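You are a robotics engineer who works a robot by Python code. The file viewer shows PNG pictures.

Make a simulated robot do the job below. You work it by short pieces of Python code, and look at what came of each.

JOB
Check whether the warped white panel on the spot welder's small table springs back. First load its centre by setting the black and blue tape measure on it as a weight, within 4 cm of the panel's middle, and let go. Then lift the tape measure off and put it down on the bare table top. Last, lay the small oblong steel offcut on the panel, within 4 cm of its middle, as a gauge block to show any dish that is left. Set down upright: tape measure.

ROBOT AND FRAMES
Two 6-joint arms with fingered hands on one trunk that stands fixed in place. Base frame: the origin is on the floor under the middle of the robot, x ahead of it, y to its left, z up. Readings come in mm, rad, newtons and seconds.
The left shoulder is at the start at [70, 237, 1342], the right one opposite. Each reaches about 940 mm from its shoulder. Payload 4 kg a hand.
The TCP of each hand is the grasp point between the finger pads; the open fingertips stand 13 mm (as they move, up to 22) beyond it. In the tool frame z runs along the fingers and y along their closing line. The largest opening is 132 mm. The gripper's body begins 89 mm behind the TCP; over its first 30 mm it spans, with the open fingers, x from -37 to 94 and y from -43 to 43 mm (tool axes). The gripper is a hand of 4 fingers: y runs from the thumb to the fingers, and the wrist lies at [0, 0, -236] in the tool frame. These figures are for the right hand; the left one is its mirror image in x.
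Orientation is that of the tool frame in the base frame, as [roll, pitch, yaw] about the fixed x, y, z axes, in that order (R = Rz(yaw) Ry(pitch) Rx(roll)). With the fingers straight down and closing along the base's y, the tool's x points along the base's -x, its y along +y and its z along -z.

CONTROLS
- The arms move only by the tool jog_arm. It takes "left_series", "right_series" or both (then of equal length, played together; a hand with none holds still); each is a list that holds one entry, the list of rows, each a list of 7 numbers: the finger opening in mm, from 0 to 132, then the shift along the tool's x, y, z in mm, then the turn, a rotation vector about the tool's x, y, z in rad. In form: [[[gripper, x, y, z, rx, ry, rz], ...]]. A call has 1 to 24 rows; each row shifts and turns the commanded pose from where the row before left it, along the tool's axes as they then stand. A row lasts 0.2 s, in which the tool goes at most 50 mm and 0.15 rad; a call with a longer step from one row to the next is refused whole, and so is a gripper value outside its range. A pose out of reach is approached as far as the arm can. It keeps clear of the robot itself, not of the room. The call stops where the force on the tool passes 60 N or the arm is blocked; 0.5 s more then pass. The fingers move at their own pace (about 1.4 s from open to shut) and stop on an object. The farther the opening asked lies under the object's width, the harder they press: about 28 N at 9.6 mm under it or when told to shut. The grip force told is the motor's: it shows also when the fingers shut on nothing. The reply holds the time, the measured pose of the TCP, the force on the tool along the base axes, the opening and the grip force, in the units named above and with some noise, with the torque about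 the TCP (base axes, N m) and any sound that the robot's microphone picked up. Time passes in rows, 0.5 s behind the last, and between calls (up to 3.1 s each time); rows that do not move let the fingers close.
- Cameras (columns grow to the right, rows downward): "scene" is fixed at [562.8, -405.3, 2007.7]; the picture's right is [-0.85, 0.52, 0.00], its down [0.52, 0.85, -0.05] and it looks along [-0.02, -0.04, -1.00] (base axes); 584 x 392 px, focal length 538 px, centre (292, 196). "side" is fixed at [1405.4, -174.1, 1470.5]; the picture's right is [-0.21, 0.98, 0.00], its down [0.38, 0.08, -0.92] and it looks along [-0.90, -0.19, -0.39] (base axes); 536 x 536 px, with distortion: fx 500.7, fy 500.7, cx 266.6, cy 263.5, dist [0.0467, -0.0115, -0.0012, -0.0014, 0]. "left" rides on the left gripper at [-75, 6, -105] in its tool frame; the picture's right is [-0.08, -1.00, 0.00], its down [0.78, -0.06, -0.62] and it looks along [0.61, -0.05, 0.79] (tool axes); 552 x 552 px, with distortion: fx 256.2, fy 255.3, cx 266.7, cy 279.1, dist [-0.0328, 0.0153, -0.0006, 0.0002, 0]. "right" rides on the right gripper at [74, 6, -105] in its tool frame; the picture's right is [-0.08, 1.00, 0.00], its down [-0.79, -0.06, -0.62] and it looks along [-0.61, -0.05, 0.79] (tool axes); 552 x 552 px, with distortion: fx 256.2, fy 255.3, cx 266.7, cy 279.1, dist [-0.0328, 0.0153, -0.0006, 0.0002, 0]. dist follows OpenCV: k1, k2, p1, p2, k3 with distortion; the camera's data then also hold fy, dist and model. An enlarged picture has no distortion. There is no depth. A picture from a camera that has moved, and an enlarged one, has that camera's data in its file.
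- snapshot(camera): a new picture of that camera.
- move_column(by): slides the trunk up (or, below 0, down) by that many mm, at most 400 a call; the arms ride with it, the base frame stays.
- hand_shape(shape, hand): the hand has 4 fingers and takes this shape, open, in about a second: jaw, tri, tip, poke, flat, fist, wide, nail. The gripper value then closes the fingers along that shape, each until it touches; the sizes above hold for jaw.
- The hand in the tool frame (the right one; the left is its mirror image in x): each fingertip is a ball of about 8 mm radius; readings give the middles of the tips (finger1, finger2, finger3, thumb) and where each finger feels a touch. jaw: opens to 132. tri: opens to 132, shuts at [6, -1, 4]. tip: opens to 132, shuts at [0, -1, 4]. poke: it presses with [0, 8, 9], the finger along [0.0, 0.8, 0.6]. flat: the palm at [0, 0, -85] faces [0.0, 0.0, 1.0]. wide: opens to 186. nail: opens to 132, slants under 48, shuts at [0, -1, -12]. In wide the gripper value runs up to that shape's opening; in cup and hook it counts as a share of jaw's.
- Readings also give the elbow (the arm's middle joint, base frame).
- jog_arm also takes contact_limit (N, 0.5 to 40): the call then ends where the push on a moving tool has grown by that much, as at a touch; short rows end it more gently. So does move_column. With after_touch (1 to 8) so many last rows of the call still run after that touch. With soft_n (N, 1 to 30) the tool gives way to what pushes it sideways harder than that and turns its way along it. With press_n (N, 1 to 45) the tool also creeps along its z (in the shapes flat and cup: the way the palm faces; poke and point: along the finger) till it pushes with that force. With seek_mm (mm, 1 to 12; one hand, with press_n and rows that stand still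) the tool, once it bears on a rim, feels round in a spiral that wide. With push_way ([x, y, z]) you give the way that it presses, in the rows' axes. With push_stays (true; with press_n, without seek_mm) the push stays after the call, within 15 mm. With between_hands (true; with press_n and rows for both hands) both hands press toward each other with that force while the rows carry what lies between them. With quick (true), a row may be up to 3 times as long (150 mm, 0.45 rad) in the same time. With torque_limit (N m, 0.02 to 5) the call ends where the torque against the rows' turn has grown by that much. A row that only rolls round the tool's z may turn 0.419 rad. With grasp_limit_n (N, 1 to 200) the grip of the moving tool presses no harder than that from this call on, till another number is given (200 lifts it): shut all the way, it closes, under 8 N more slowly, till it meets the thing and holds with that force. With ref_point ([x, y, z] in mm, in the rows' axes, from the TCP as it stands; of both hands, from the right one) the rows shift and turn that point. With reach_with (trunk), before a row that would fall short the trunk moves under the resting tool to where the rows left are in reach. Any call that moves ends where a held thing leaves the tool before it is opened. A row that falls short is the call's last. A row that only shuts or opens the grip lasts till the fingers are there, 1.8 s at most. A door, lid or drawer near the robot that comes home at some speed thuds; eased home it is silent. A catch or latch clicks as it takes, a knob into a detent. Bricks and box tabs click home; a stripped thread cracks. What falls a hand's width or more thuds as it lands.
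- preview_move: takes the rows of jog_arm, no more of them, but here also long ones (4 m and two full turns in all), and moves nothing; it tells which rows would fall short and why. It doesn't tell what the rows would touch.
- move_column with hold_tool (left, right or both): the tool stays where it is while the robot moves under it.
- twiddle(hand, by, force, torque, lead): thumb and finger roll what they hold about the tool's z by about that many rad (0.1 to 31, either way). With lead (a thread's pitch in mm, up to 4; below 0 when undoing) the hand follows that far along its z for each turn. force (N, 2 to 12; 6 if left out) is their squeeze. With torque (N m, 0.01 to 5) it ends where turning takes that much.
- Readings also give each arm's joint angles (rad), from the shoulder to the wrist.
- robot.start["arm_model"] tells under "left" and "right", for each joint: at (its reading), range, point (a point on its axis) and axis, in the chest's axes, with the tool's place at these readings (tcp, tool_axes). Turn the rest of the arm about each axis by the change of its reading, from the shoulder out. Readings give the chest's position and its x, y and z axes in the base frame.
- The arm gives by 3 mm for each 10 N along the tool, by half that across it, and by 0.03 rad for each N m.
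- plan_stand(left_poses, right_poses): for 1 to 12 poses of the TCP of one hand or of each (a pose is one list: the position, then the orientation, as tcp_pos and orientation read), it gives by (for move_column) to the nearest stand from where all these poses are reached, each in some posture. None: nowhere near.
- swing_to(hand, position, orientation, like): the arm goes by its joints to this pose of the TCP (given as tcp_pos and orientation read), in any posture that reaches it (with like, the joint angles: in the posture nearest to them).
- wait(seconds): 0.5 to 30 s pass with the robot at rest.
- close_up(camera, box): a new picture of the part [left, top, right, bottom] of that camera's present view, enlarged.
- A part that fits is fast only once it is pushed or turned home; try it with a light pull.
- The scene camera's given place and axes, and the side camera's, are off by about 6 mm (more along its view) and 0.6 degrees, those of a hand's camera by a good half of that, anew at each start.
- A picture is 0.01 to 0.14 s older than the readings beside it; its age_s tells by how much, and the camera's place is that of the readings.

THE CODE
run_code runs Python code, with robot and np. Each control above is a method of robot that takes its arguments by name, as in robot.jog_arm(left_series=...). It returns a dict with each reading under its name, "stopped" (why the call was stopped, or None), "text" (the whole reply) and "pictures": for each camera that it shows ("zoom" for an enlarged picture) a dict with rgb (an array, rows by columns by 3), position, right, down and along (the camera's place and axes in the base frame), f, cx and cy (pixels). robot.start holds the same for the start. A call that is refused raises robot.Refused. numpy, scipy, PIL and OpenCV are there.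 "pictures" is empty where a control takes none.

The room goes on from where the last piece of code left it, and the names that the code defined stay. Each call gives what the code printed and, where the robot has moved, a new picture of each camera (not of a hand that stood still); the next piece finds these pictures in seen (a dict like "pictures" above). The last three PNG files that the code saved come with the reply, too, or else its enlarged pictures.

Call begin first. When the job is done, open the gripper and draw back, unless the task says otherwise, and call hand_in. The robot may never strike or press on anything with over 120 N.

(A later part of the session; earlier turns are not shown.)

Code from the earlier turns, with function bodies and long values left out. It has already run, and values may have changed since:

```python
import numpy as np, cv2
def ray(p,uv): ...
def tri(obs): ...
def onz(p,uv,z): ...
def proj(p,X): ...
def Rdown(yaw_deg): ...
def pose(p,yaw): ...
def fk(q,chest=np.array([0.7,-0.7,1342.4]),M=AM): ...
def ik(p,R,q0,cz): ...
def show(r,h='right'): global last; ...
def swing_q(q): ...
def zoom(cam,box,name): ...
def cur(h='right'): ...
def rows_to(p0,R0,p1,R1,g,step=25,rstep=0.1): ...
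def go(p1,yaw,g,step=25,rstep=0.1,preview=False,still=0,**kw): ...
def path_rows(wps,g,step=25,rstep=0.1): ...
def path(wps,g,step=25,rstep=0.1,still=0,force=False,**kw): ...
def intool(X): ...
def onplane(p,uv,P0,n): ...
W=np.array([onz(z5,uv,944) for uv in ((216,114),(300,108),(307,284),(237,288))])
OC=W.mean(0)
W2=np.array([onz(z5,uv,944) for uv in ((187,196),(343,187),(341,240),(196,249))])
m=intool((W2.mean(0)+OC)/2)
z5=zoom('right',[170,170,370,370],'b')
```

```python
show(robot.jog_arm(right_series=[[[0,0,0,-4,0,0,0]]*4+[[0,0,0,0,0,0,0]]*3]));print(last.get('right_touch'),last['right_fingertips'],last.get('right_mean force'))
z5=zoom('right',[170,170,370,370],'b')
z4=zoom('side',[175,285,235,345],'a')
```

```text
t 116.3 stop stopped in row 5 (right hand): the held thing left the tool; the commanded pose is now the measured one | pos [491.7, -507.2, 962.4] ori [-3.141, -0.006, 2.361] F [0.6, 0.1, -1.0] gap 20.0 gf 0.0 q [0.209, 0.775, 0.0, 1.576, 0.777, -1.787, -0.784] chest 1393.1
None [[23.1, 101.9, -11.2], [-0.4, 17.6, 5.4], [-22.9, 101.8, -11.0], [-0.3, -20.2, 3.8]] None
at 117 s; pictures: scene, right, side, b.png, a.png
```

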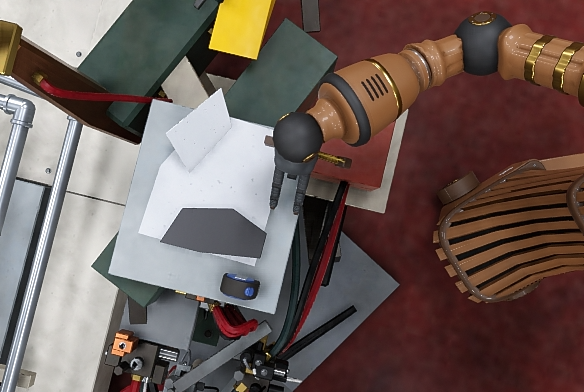

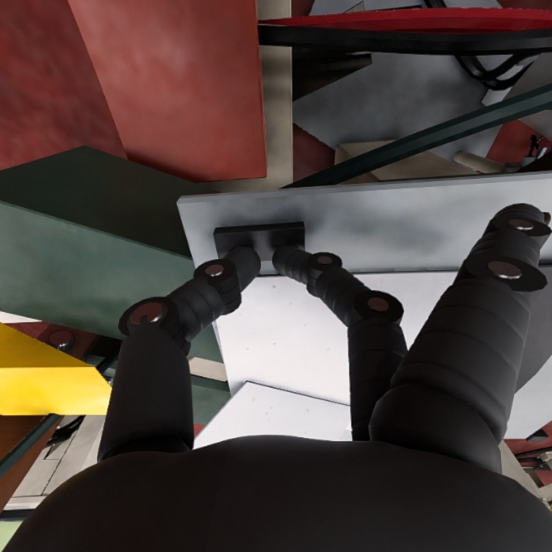

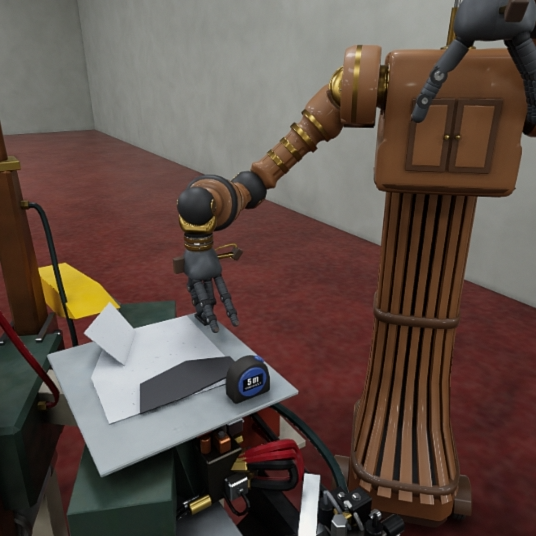

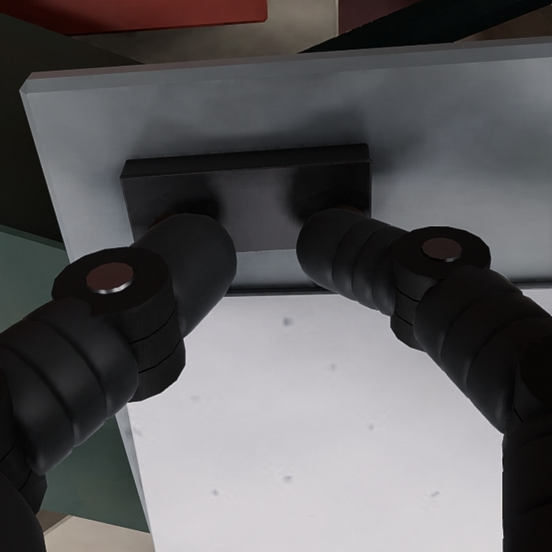

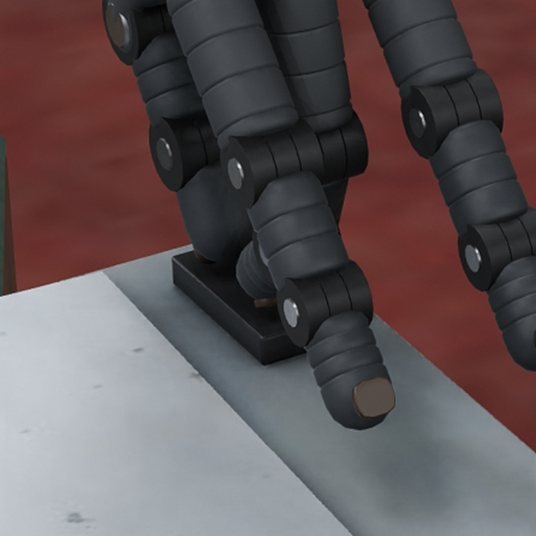

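```python
show(robot.jog_arm(right_series=[[[20,0,0,-10,0,0,0]]*3]))
path([((489,-508.5,990),45)],20,step=20,rstep=0.14,still=1)
r=show(robot.hand_shape(shape='nail',hand='right'))
r=show(robot.jog_arm(right_series=[[[28,0,0,0,0,0,0]]*2]));print(r['right_fingertips'])
show(robot.jog_arm(right_series=[[[28,0,0,10,0,0,0]]*4+[[28,0,0,0,0,0,0]]]))
z5=zoom('right',[160,150,380,370],'b')
z4=zoom('side',[165,280,245,350],'a')
```

```text
t 118.0 stop None | pos [493.1, -506.4, 992.8] ori [-3.141, -0.004, 2.361] F [0.5, -0.1, 0.0] gap 18.8 gf 0.1 q [0.232, 0.812, 0.0, 1.62, 0.822, -1.84, -0.752] chest 1393.9
t 120.9 stop None | pos [488.6, -509.2, 990.6] ori [3.139, -0.005, -2.357] F [-0.7, -0.4, -0.3] gap 18.8 gf 0.0 q [0.211, 0.827, 0.0, 1.628, 0.834, -1.826, -2.311] chest 1393.9
t 121.8 stop None | pos [488.4, -508.9, 990.7] ori [3.141, -0.005, -2.363] F [0.0, -0.3, 0.0] gap 132.2 gf 0.1 q [0.211, 0.827, 0.0, 1.628, 0.834, -1.826, -2.307] chest 1393.5
t 124.4 stop None | pos [488.6, -508.8, 990.4] ori [3.141, -0.005, -2.363] F [0.3, -0.4, -0.1] gap 29.4 gf 0.1 q [0.213, 0.826, 0.0, 1.628, 0.833, -1.827, -2.309] chest 1393.5
[[23.2, 103.4, -12.4], [-0.5, 22.4, -10.9], [-22.5, 102.7, -12.1], [-0.1, -24.0, -12.5]]
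t 125.8 stop None | pos [487.1, -509.6, 949.7] ori [3.141, -0.005, -2.363] F [0.1, 0.4, 0.2] gap 29.2 gf 0.0 q [0.185, 0.773, 0.0, 1.567, 0.77, -1.758, -2.353] chest 1393.4
at 126 s; pictures: scene, right, side, b.png, a.png
```

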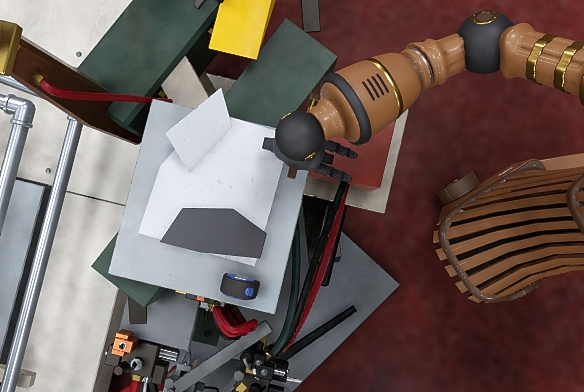

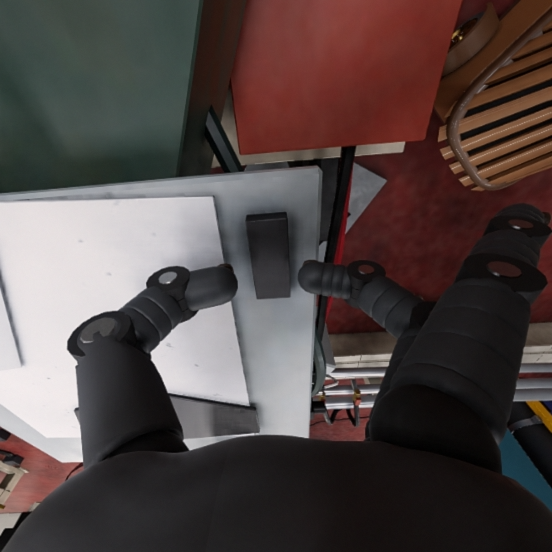

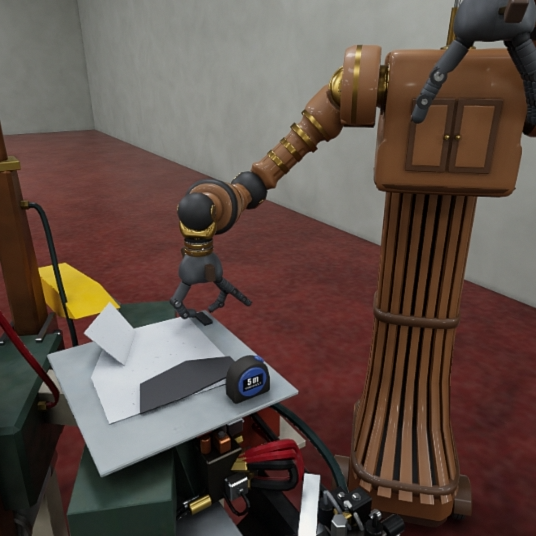

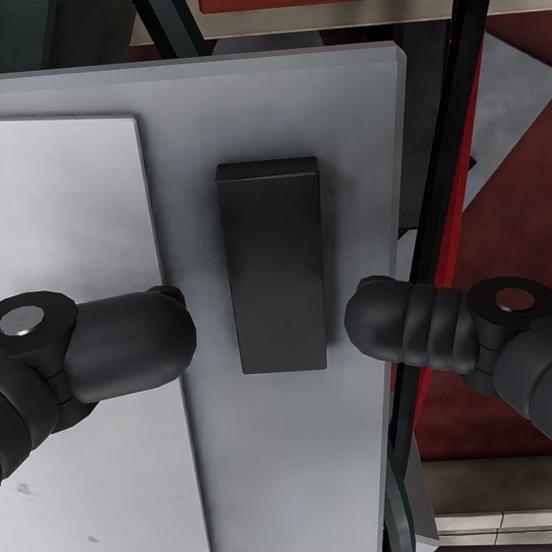

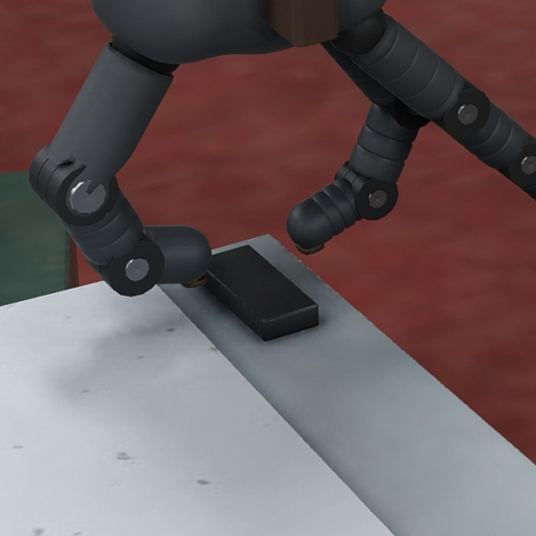

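```python
c=np.array([intool(onz(z5,uv,944.5)) for uv in ((216,181),(319,173),(327,369),(243,374))]);print(c,c.mean(0))
m=c.mean(0)
dx=float(m[0]);dy=float(m[1]+0.85+1.2);print(dx,dy)
show(robot.jog_arm(right_series=[[[25,dx,dy,3,0,0,0],[25,0,0,5,0,0,0],[25,0,0,0,0,0,0]]]))
show(robot.jog_arm(right_series=[[[25,0,0,1.0,0,0,0]]*10],contact_limit=2));print(last.get('right_touch'),last['right_fingertips'])
show(robot.jog_arm(right_series=[[[25,0,0,0,0,0,0]]*6],press_n=4));print(last.get('right_touch'),last['right_fingertips'],last.get('right_mean force'))
show(robot.jog_arm(right_series=[[[0,0,0,0,0,0,0]]*5],press_n=3,grasp_limit_n=5));print(last.get('right_touch'),last['right_fingertips'],last.get('right_mean force'))
z5=zoom('right',[190,190,350,350],'b')
z4=zoom('side',[175,290,235,350],'a')
```

```text
[[ 24.   -8.4   5.3]
 [ 24.2  11.1   5.3]
 [-25.3  11.6   5.1]
 [-25.3  -8.2   5.1]] [-0.6    1.525  5.2  ]
-0.5999999999999996 3.575
t 126.8 stop None | pos [486.0, -506.0, 942.8] ori [3.141, -0.005, -2.363] F [0.1, -0.9, -0.1] gap 25.7 gf 0.0 q [0.175, 0.759, 0.0, 1.569, 0.757, -1.747, -2.353] chest 1393.5
t 128.9 stop stopped in row 8 (right hand): the force on the tool changed by as much as was asked; the commanded pose now lies on the row's line, as far along as the tool got | pos [485.9, -506.1, 936.4] ori [-3.141, -0.005, -2.361] F [-0.4, 1.0, 1.8] gap 25.7 gf 0.1 q [0.171, 0.75, 0.0, 1.559, 0.745, -1.737, -2.361] chest 1393.5
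[None, None, None, [-0.2, -28.2, -4.6]] [[23.3, 102.3, -12.5], [0.1, 21.5, -10.6], [-23.4, 101.5, -11.4], [0.6, -21.6, -13.2]]
t 130.3 stop None | pos [485.9, -506.5, 936.2] ori [-3.139, -0.004, -2.362] F [-0.7, 0.8, 5.6] gap 25.9 gf 0.1 q [0.169, 0.75, 0.0, 1.559, 0.744, -1.733, -2.361] chest 1393.7
[None, None, None, [-0.5, -28.1, -4.8]] [[23.3, 102.3, -12.5], [0.1, 21.5, -10.6], [-23.4, 101.5, -11.4], [0.6, -21.6, -13.2]] [-0.83, 0.52, 3.06]
t 131.9 stop None | pos [486.0, -506.2, 935.5] ori [-3.14, -0.004, -2.362] F [0.8, -1.1, 2.5] gap 15.8 gf 5.1 q [0.169, 0.75, 0.0, 1.557, 0.745, -1.731, -2.361] chest 1393.7
[None, [0.1, 9.5, -10.2], None, [0.3, -15.5, -9.9]] [[22.7, 90.6, -2.9], [0.4, 15.0, -10.6], [-22.9, 91.1, -1.9], [-0.4, -17.6, -12.2]] [0.32, 0.13, 1.68]
at 132 s; pictures: scene, right, side, b.png, a.png
```

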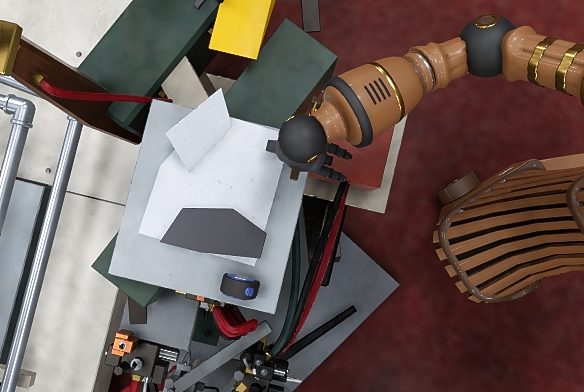

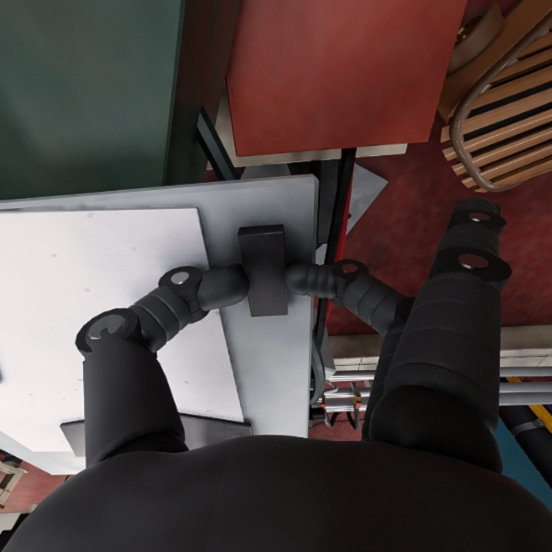

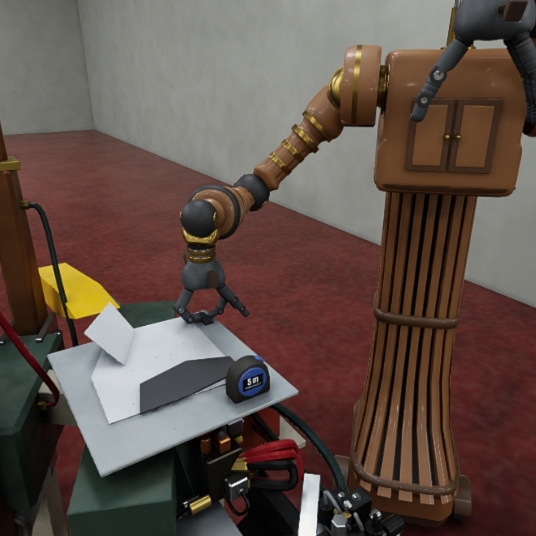

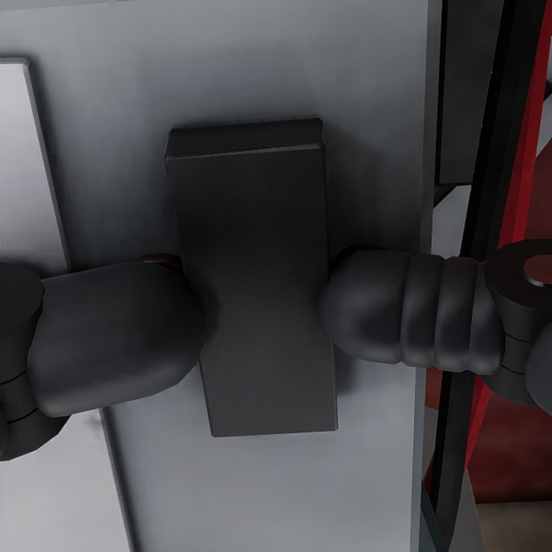

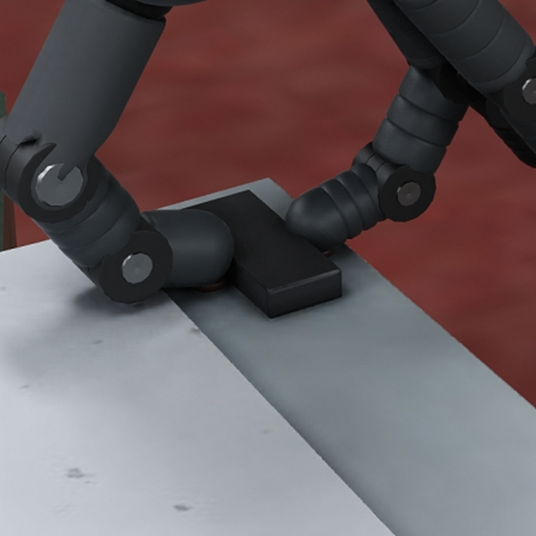

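```python
show(robot.jog_arm(right_series=[[[0,0,0,-3,0,0,0]]*4+[[0,0,0,0,0,0,0]]*3]));print(last.get('right_touch'),last['right_fingertips'],last.get('right_mean force'))
z5=zoom('right',[190,190,350,350],'b')
z4=zoom('side',[175,285,235,345],'a')
```

```text
t 134.5 stop None | pos [483.6, -506.4, 947.2] ori [3.14, -0.004, -2.361] F [-0.1, 0.0, 0.2] gap 13.6 gf 5.2 q [0.169, 0.773, 0.0, 1.581, 0.771, -1.751, -2.346] chest 1393.1
[None, [-0.6, 7.7, -4.8], None, [1.1, -12.1, -4.5]] [[22.7, 90.6, -2.9], [0.4, 14.5, -10.9], [-23.1, 81.8, 1.1], [-0.4, -17.6, -12.2]] [-0.08, -0.15, -0.58]
at 135 s; pictures: scene, right, side, b.png, a.png
```

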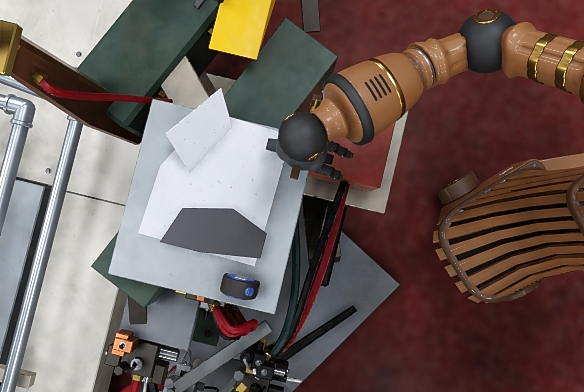

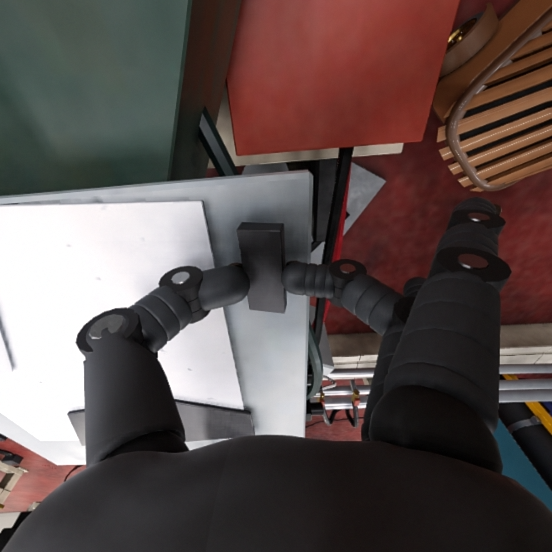

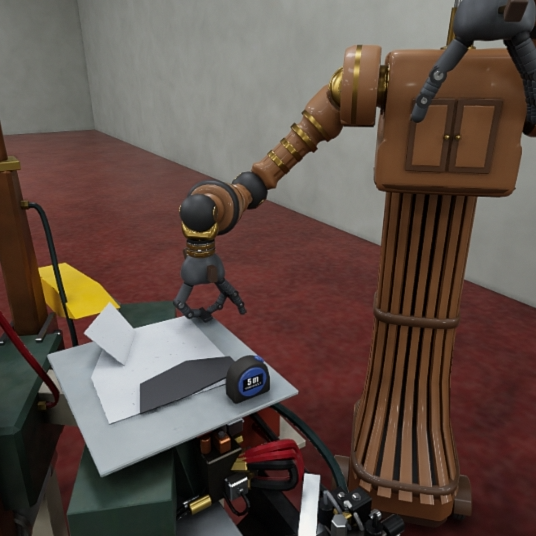

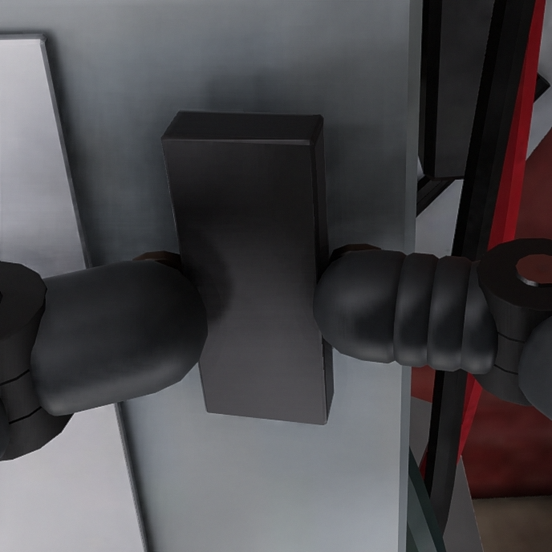

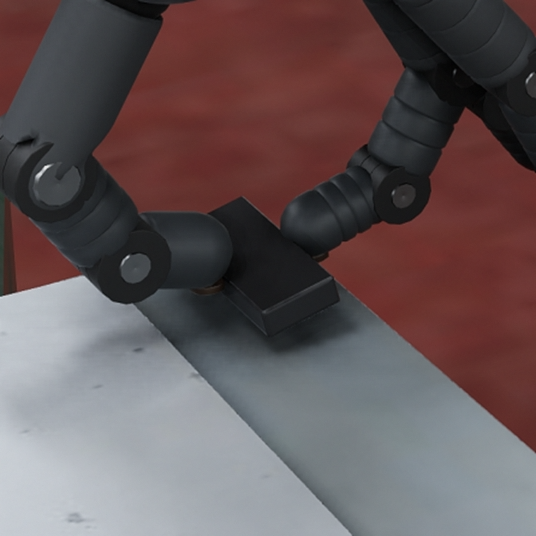

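```python
path([((486,-508,960),45),((650,-540,960),45)],0,step=10,still=2)
print(last.get('right_touch'),last['right_fingertips'],last.get('right_mean force'))
z5=zoom('right',[190,190,350,350],'b')
z4=zoom('side',[100,295,210,405],'a')
```

```text
t 139.3 stop None | pos [651.8, -540.7, 959.9] ori [-3.139, 0.007, -2.349] F [-0.4, -0.2, -0.2] gap 13.6 gf 5.7 q [0.885, 0.487, 0.0, 0.653, 0.305, -1.592, -2.744] chest 1393.2
[None, [0.0, 8.8, -5.3], None, [-0.1, -11.0, -3.9]] [[22.7, 90.6, -2.9], [0.4, 14.5, -10.9], [-23.1, 81.8, 1.1], [-0.4, -17.6, -12.2]] [-0.19, -0.17, -0.46]
at 139 s; pictures: scene, right, side, b.png, a.png
```

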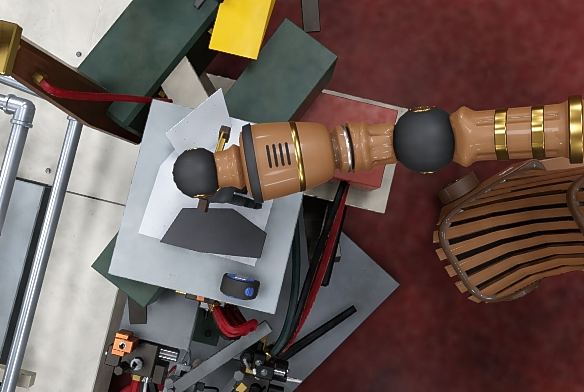

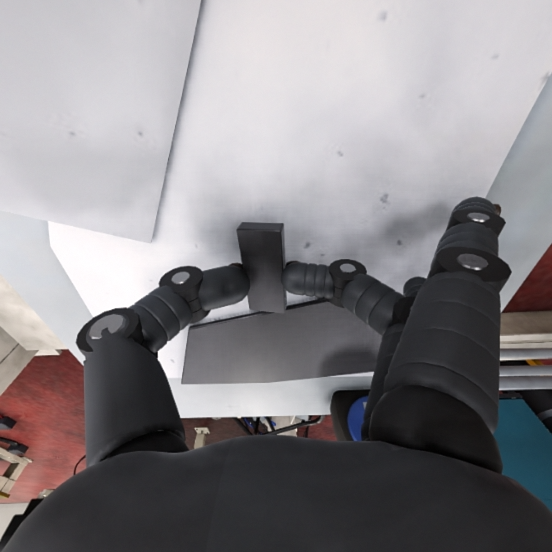

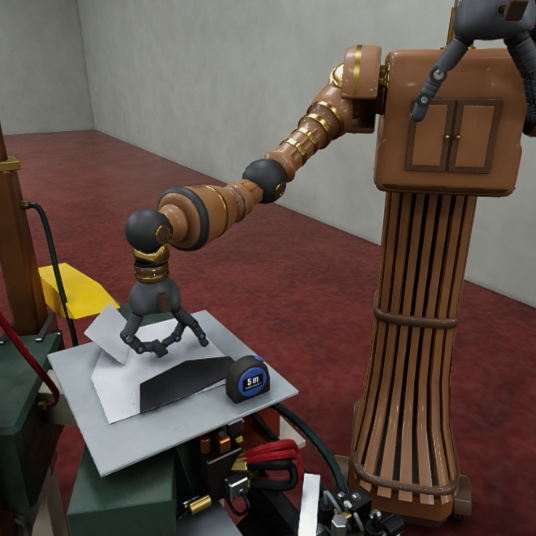

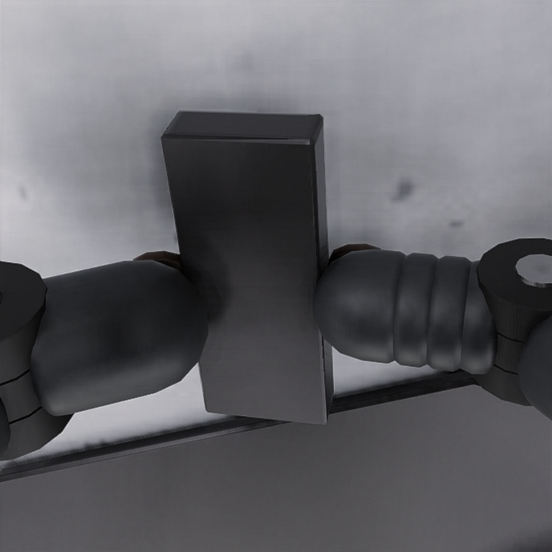

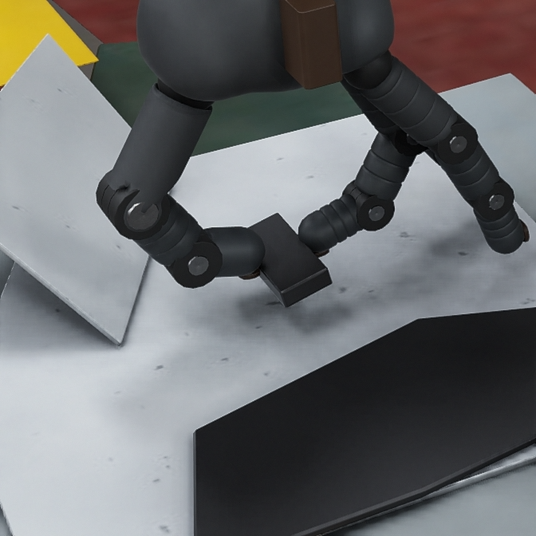

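```python
show(robot.jog_arm(right_series=[[[0,0,0,2,0,0,0]]*3+[[0,0,0,1,0,0,0]]*14],contact_limit=3))
show(robot.wait(seconds=0.5))
print(last.get('right_touch'),last['right_fingertips'],last.get('right_mean force'),last['right_moment'])
z5=zoom('right',[190,190,350,350],'b')
z4=zoom('side',[115,310,215,390],'a')
```

```text
t 141.9 stop stopped in row 11 (right hand): the force on the tool changed by as much as was asked; the commanded pose now lies on the row's line, as far along as the tool got | pos [651.1, -539.7, 948.6] ori [3.139, 0.007, -2.351] F [0.6, 0.3, 0.8] gap 13.1 gf 5.3 q [0.902, 0.483, 0.0, 0.592, 0.298, -1.552, -2.756] chest 1393.1
t 142.4 stop None | pos [651.0, -540.0, 948.8] ori [3.141, 0.007, -2.351] F [0.5, 0.1, 1.2] gap 13.1 gf 4.9 q [0.901, 0.482, 0.0, 0.595, 0.298, -1.552, -2.754] chest 1393.2
[None, [0.0, 8.7, -7.0], [-22.8, 83.7, 8.6], [0.2, -11.7, -4.6]] [[22.7, 90.6, -2.9], [0.5, 13.6, -9.2], [-23.9, 83.4, 1.1], [-0.4, -17.6, -12.2]] [-0.15, 0.03, 0.23] [0.07, 0.05, -0.04]
at 142 s; pictures: scene, right, side, b.png, a.png
```

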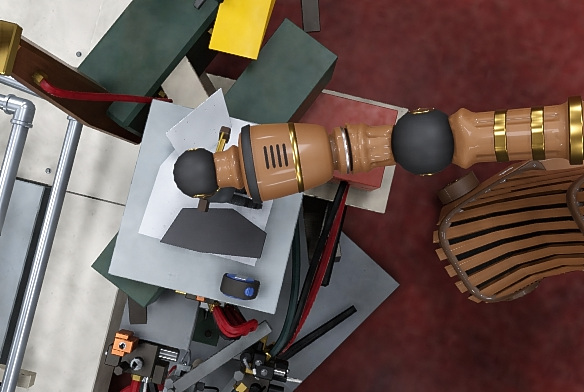

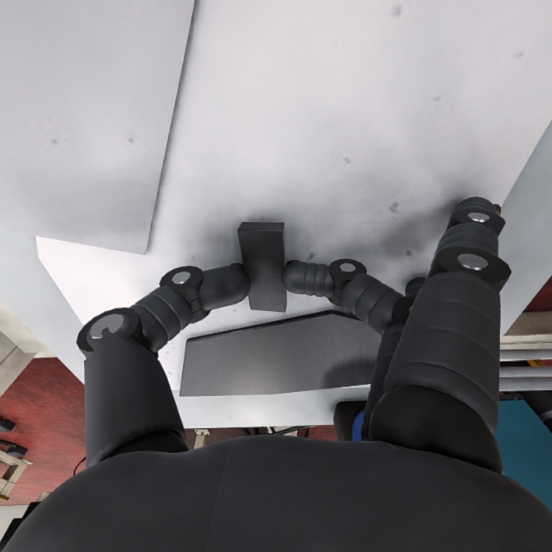

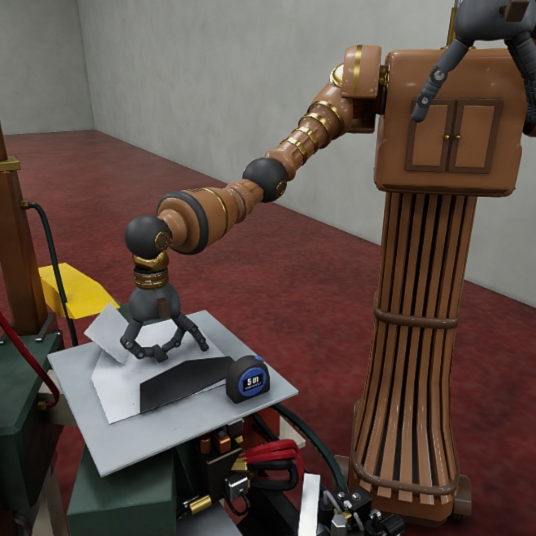

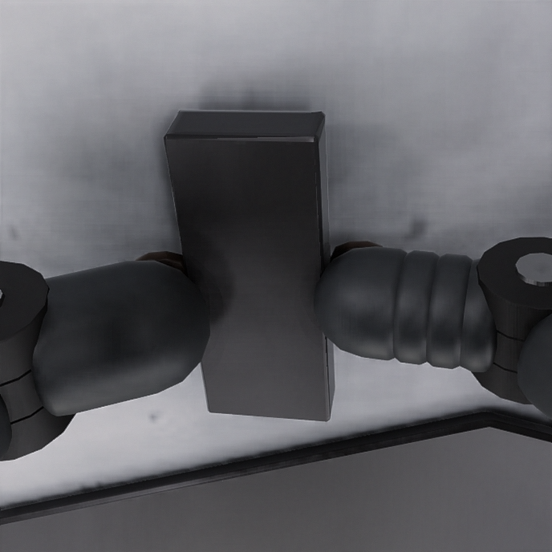

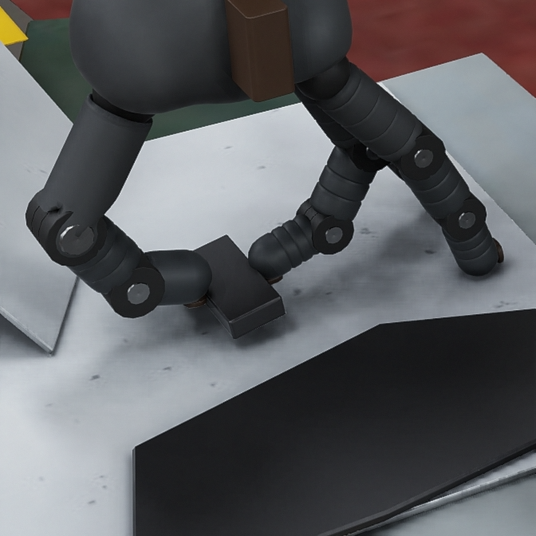

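```python
show(robot.jog_arm(right_series=[[[0,0,0,0,-0.01,0,0]]*9],ref_point=[0,84,8],contact_limit=2))
show(robot.wait(seconds=0.5))
print(last.get('right_touch'),last['right_fingertips'],last.get('right_mean force'),last['right_moment'])
z5=zoom('right',[190,190,350,350],'b')
z4=zoom('side',[115,310,215,390],'a')
```

```text
t 144.3 stop stopped in row 7 (right hand): the force on the tool changed by as much as was asked; the commanded pose now lies on the row's line, as far along as the tool got | pos [653.2, -540.9, 944.0] ori [3.087, -0.002, -2.35] F [-1.5, -0.1, 1.7] gap 13.4 gf 5.6 q [1.08, 0.466, 0.0, 0.267, 0.234, -1.447, -2.82] chest 1393.2
t 144.9 stop None | pos [651.1, -540.2, 945.1] ori [3.089, 0.0, -2.35] F [0.4, -0.3, -0.2] gap 13.4 gf 5.1 q [1.052, 0.468, 0.0, 0.318, 0.244, -1.471, -2.812] chest 1393.1
[None, [0.1, 8.5, -4.7], [-22.9, 83.1, 8.0], [0.3, -12.5, -4.1]] [[22.7, 90.6, -2.9], [0.5, 13.6, -9.2], [-23.1, 82.6, 1.0], [-0.4, -17.6, -12.2]] [0.16, -0.14, -0.03] [0.06, 0.0, 0.01]
at 145 s; pictures: scene, right, side, b.png, a.png
```

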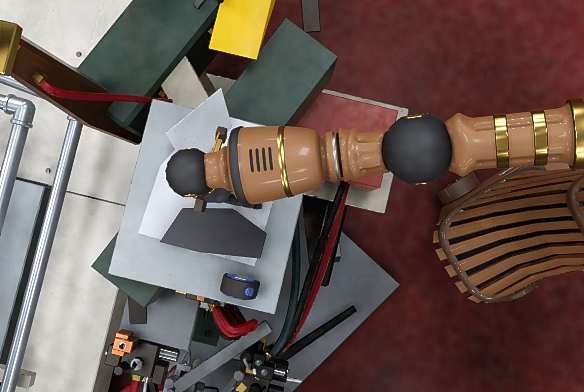

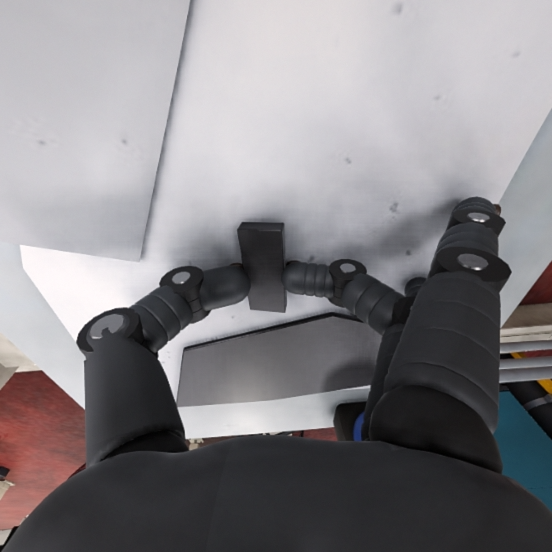

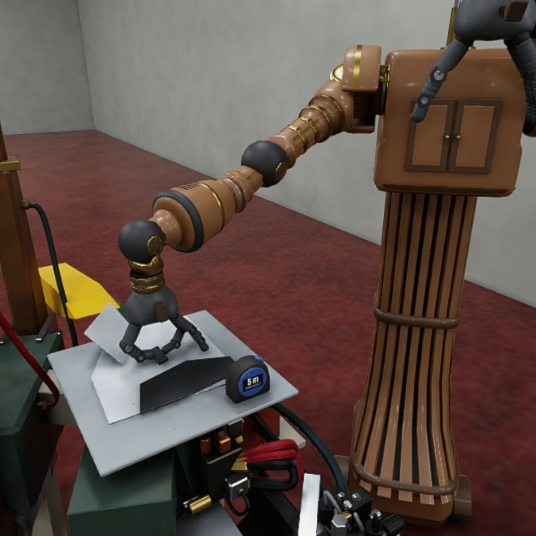

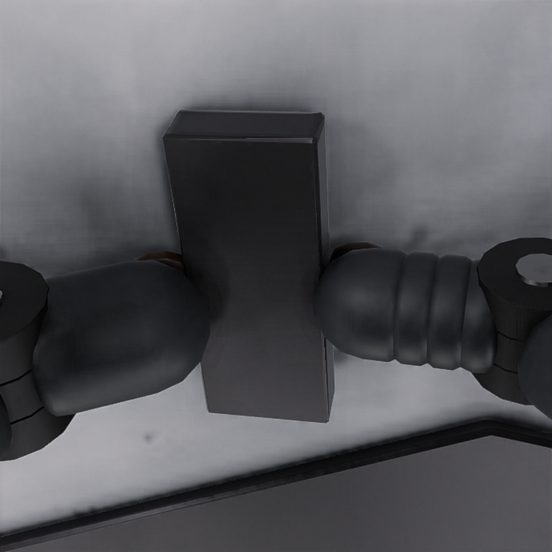

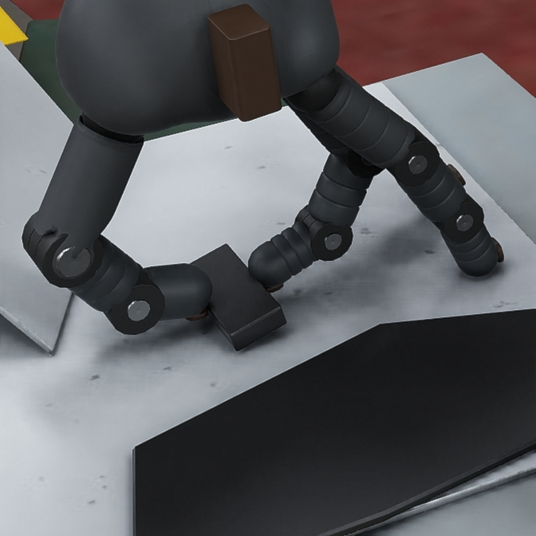

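```python
show(robot.jog_arm(right_series=[[[0,0,0,0.7,0,0,0]]*3+[[0,0,0,0,0,0,0]]*3]))
print(last.get('right_touch'),last.get('right_mean force'),last['right_moment'])
show(robot.jog_arm(right_series=[[[18,0,0,0,0,0,0],[22,0,0,0,0,0,0],[30,0,0,0,0,0,0],[30,0,0,0,0,0,0]]]))
print(last.get('right_touch'),last['right_fingertips'],last.get('right_mean force'))
z5=zoom('right',[190,190,350,350],'b')
z4=zoom('side',[115,310,215,390],'a')
```

```text
t 146.4 stop None | pos [650.5, -538.5, 943.4] ori [3.085, 0.003, -2.35] F [0.4, 0.0, 2.1] gap 13.6 gf 5.3 q [1.073, 0.468, 0.0, 0.274, 0.241, -1.452, -2.82] chest 1392.4
[None, [-0.5, 8.7, -6.3], [-22.8, 83.2, 6.8], [-0.2, -11.1, -3.7]] [0.37, -1.22, 2.47] [0.2, 0.06, -0.01]
t 148.4 stop None | pos [651.0, -539.4, 940.3] ori [3.082, 0.002, -2.35] F [-0.7, 0.3, -0.3] gap 30.0 gf 0.1 q [1.087, 0.468, 0.0, 0.246, 0.236, -1.438, -2.824] chest 1393.7
None [[23.2, 102.7, -12.3], [0.4, 23.1, -10.3], [-22.9, 102.2, -12.1], [-0.5, -25.1, -12.1]] [0.6, -0.06, 1.7]
at 148 s; pictures: scene, right, side, b.png, a.png
```

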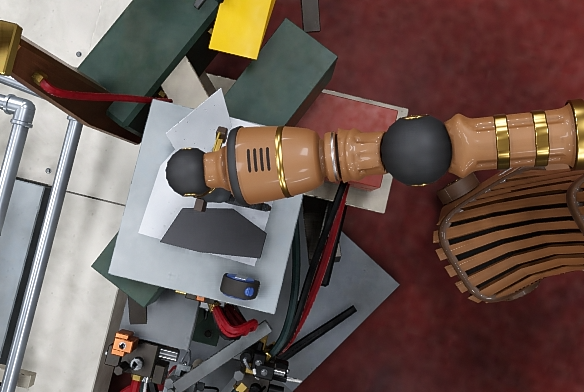

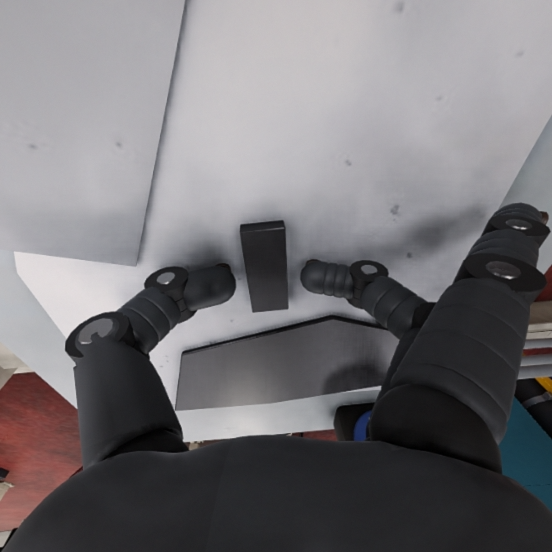

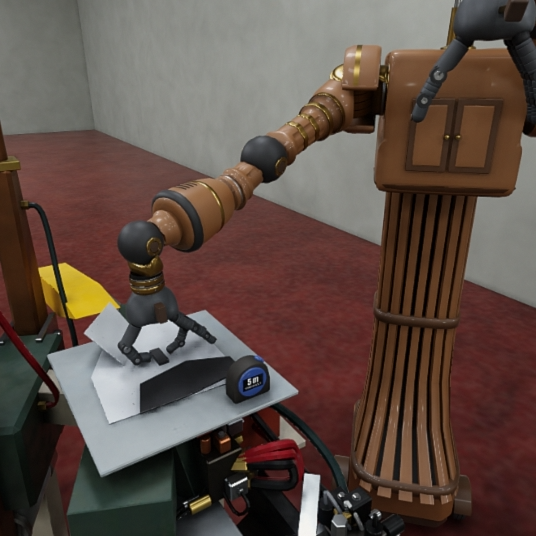

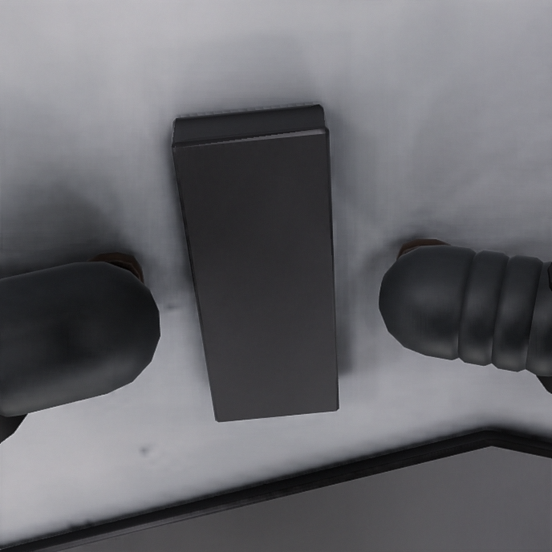

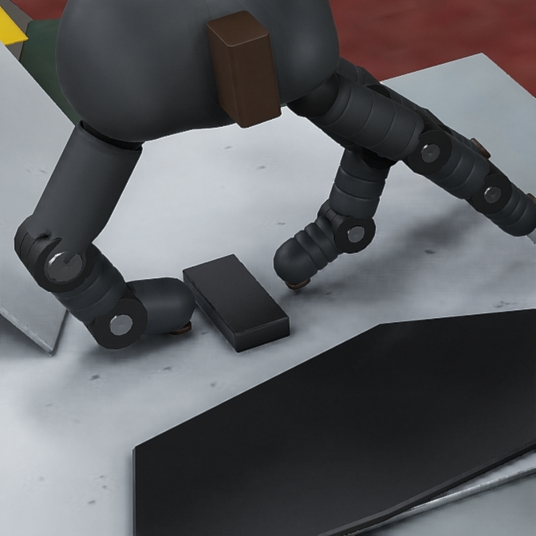

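```python
p0,R0=cur()
show(robot.jog_arm(right_series=[path_rows([(p0+[0,0,20],R0),(p0+[0,0,100],R0)],30,step=12)]))
path([((560,-560,1080),30),((440,-560,1130),10)],30,step=25)
show(robot.hand_shape(shape='jaw',hand='right'))
show(robot.wait(seconds=2))
f1=zoom('scene',[90,70,350,330],'a')
f2=zoom('side',[40,270,310,490],'b')
f3=zoom('side',[135,335,185,375],'c')
```

```text
t 151.2 stop None | pos [651.6, -539.0, 1042.1] ori [3.082, 0.002, -2.35] F [-0.2, 0.2, -0.4] gap 30.5 gf 0.1 q [0.991, 0.511, 0.0, 0.702, 0.302, -1.801, -2.745] chest 1393.8
t 154.4 stop None | pos [442.2, -560.0, 1128.7] ori [3.139, 0.002, -2.972] F [-0.3, -0.6, 0.7] gap 30.5 gf 0.1 q [-0.037, 1.527, 0.0, 1.766, 1.524, -1.541, -1.545] chest 1393.9
t 155.3 stop None | pos [442.1, -559.6, 1128.9] ori [3.139, 0.0, -2.972] F [-0.2, 0.2, -0.4] gap 128.1 gf 0.0 q [-0.068, 1.569, 0.0, 1.766, 1.559, -1.503, -1.543] chest 1392.6
t 157.3 stop None | pos [441.8, -559.7, 1129.1] ori [3.139, 0.0, -2.972] F [-0.2, 0.3, -0.5] gap 130.7 gf 0.0 q [-0.051, 1.548, 0.0, 1.766, 1.541, -1.525, -1.545] chest 1392.6
at 157 s; pictures: scene, right, side, a.png, b.png, c.png
```

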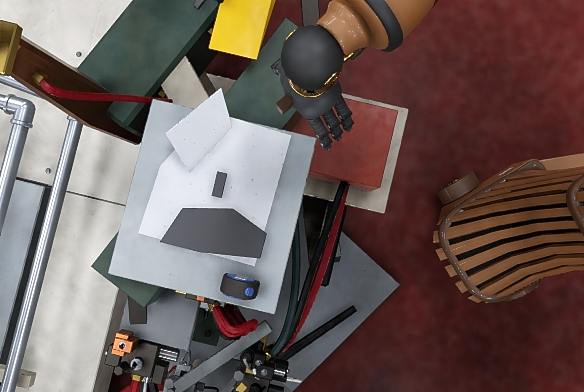

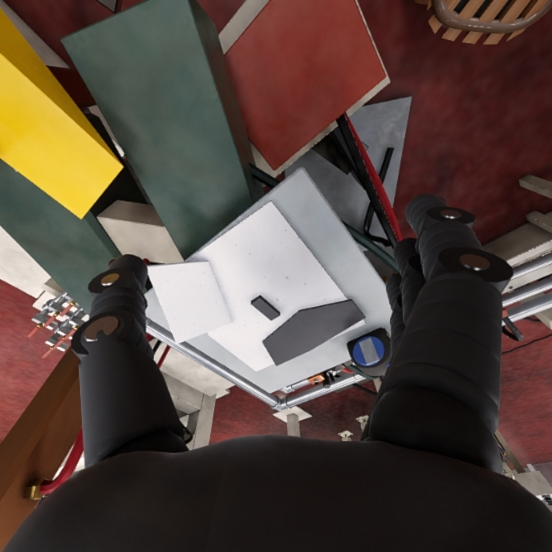

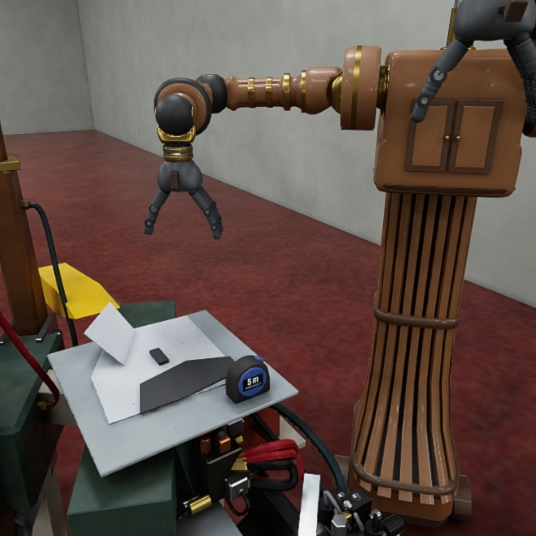

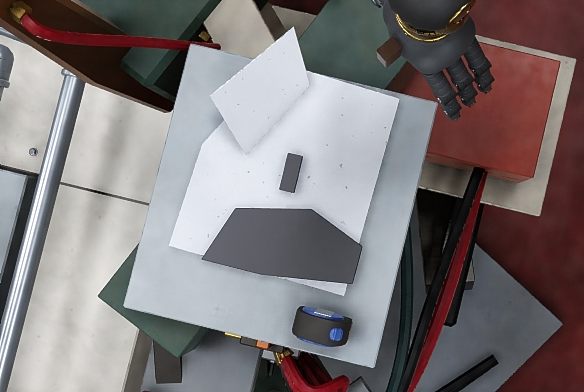

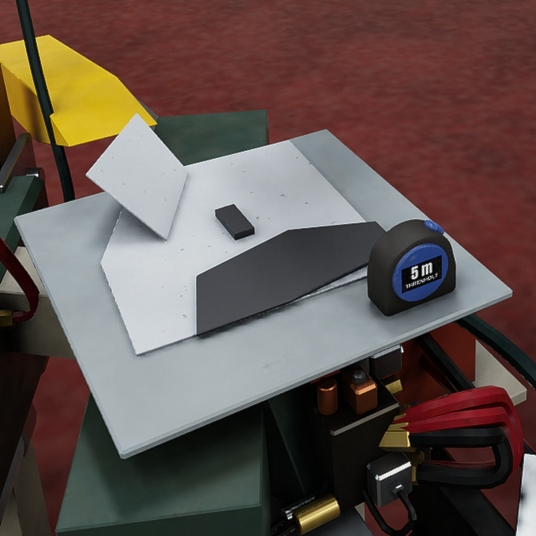

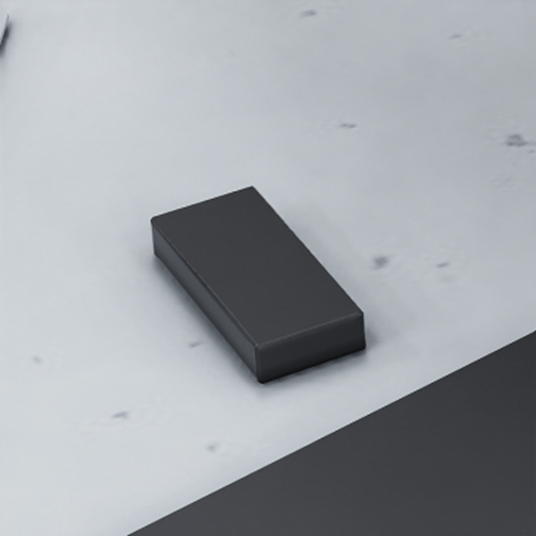

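```python
o=onz(f1,(291,173),948); mid=(onz(f1,(399,98),940)+onz(f1,(169,245),940))/2
print('offcut',o,'panel middle',mid,'dist',np.linalg.norm((o-mid)[:2]))
o2=onz(f2,(235,218),942); mid2=(onz(f2,(290,141),934)+onz(f2,(137,353),934))/2
print('side',o2,mid2,np.linalg.norm((o2-mid2)[:2]))
```

```text
offcut [ 648.3 -540.2  948. ] panel middle [ 655.05 -547.7   940.  ] dist 10.090218035305282
side [ 650.4 -544.8  942. ] [ 658.65 -550.7   934.  ] 10.1426081458371
at 157 s; pictures: none, as the robot has not moved
```

Request:
hand_in()

```text
Handed in.
```

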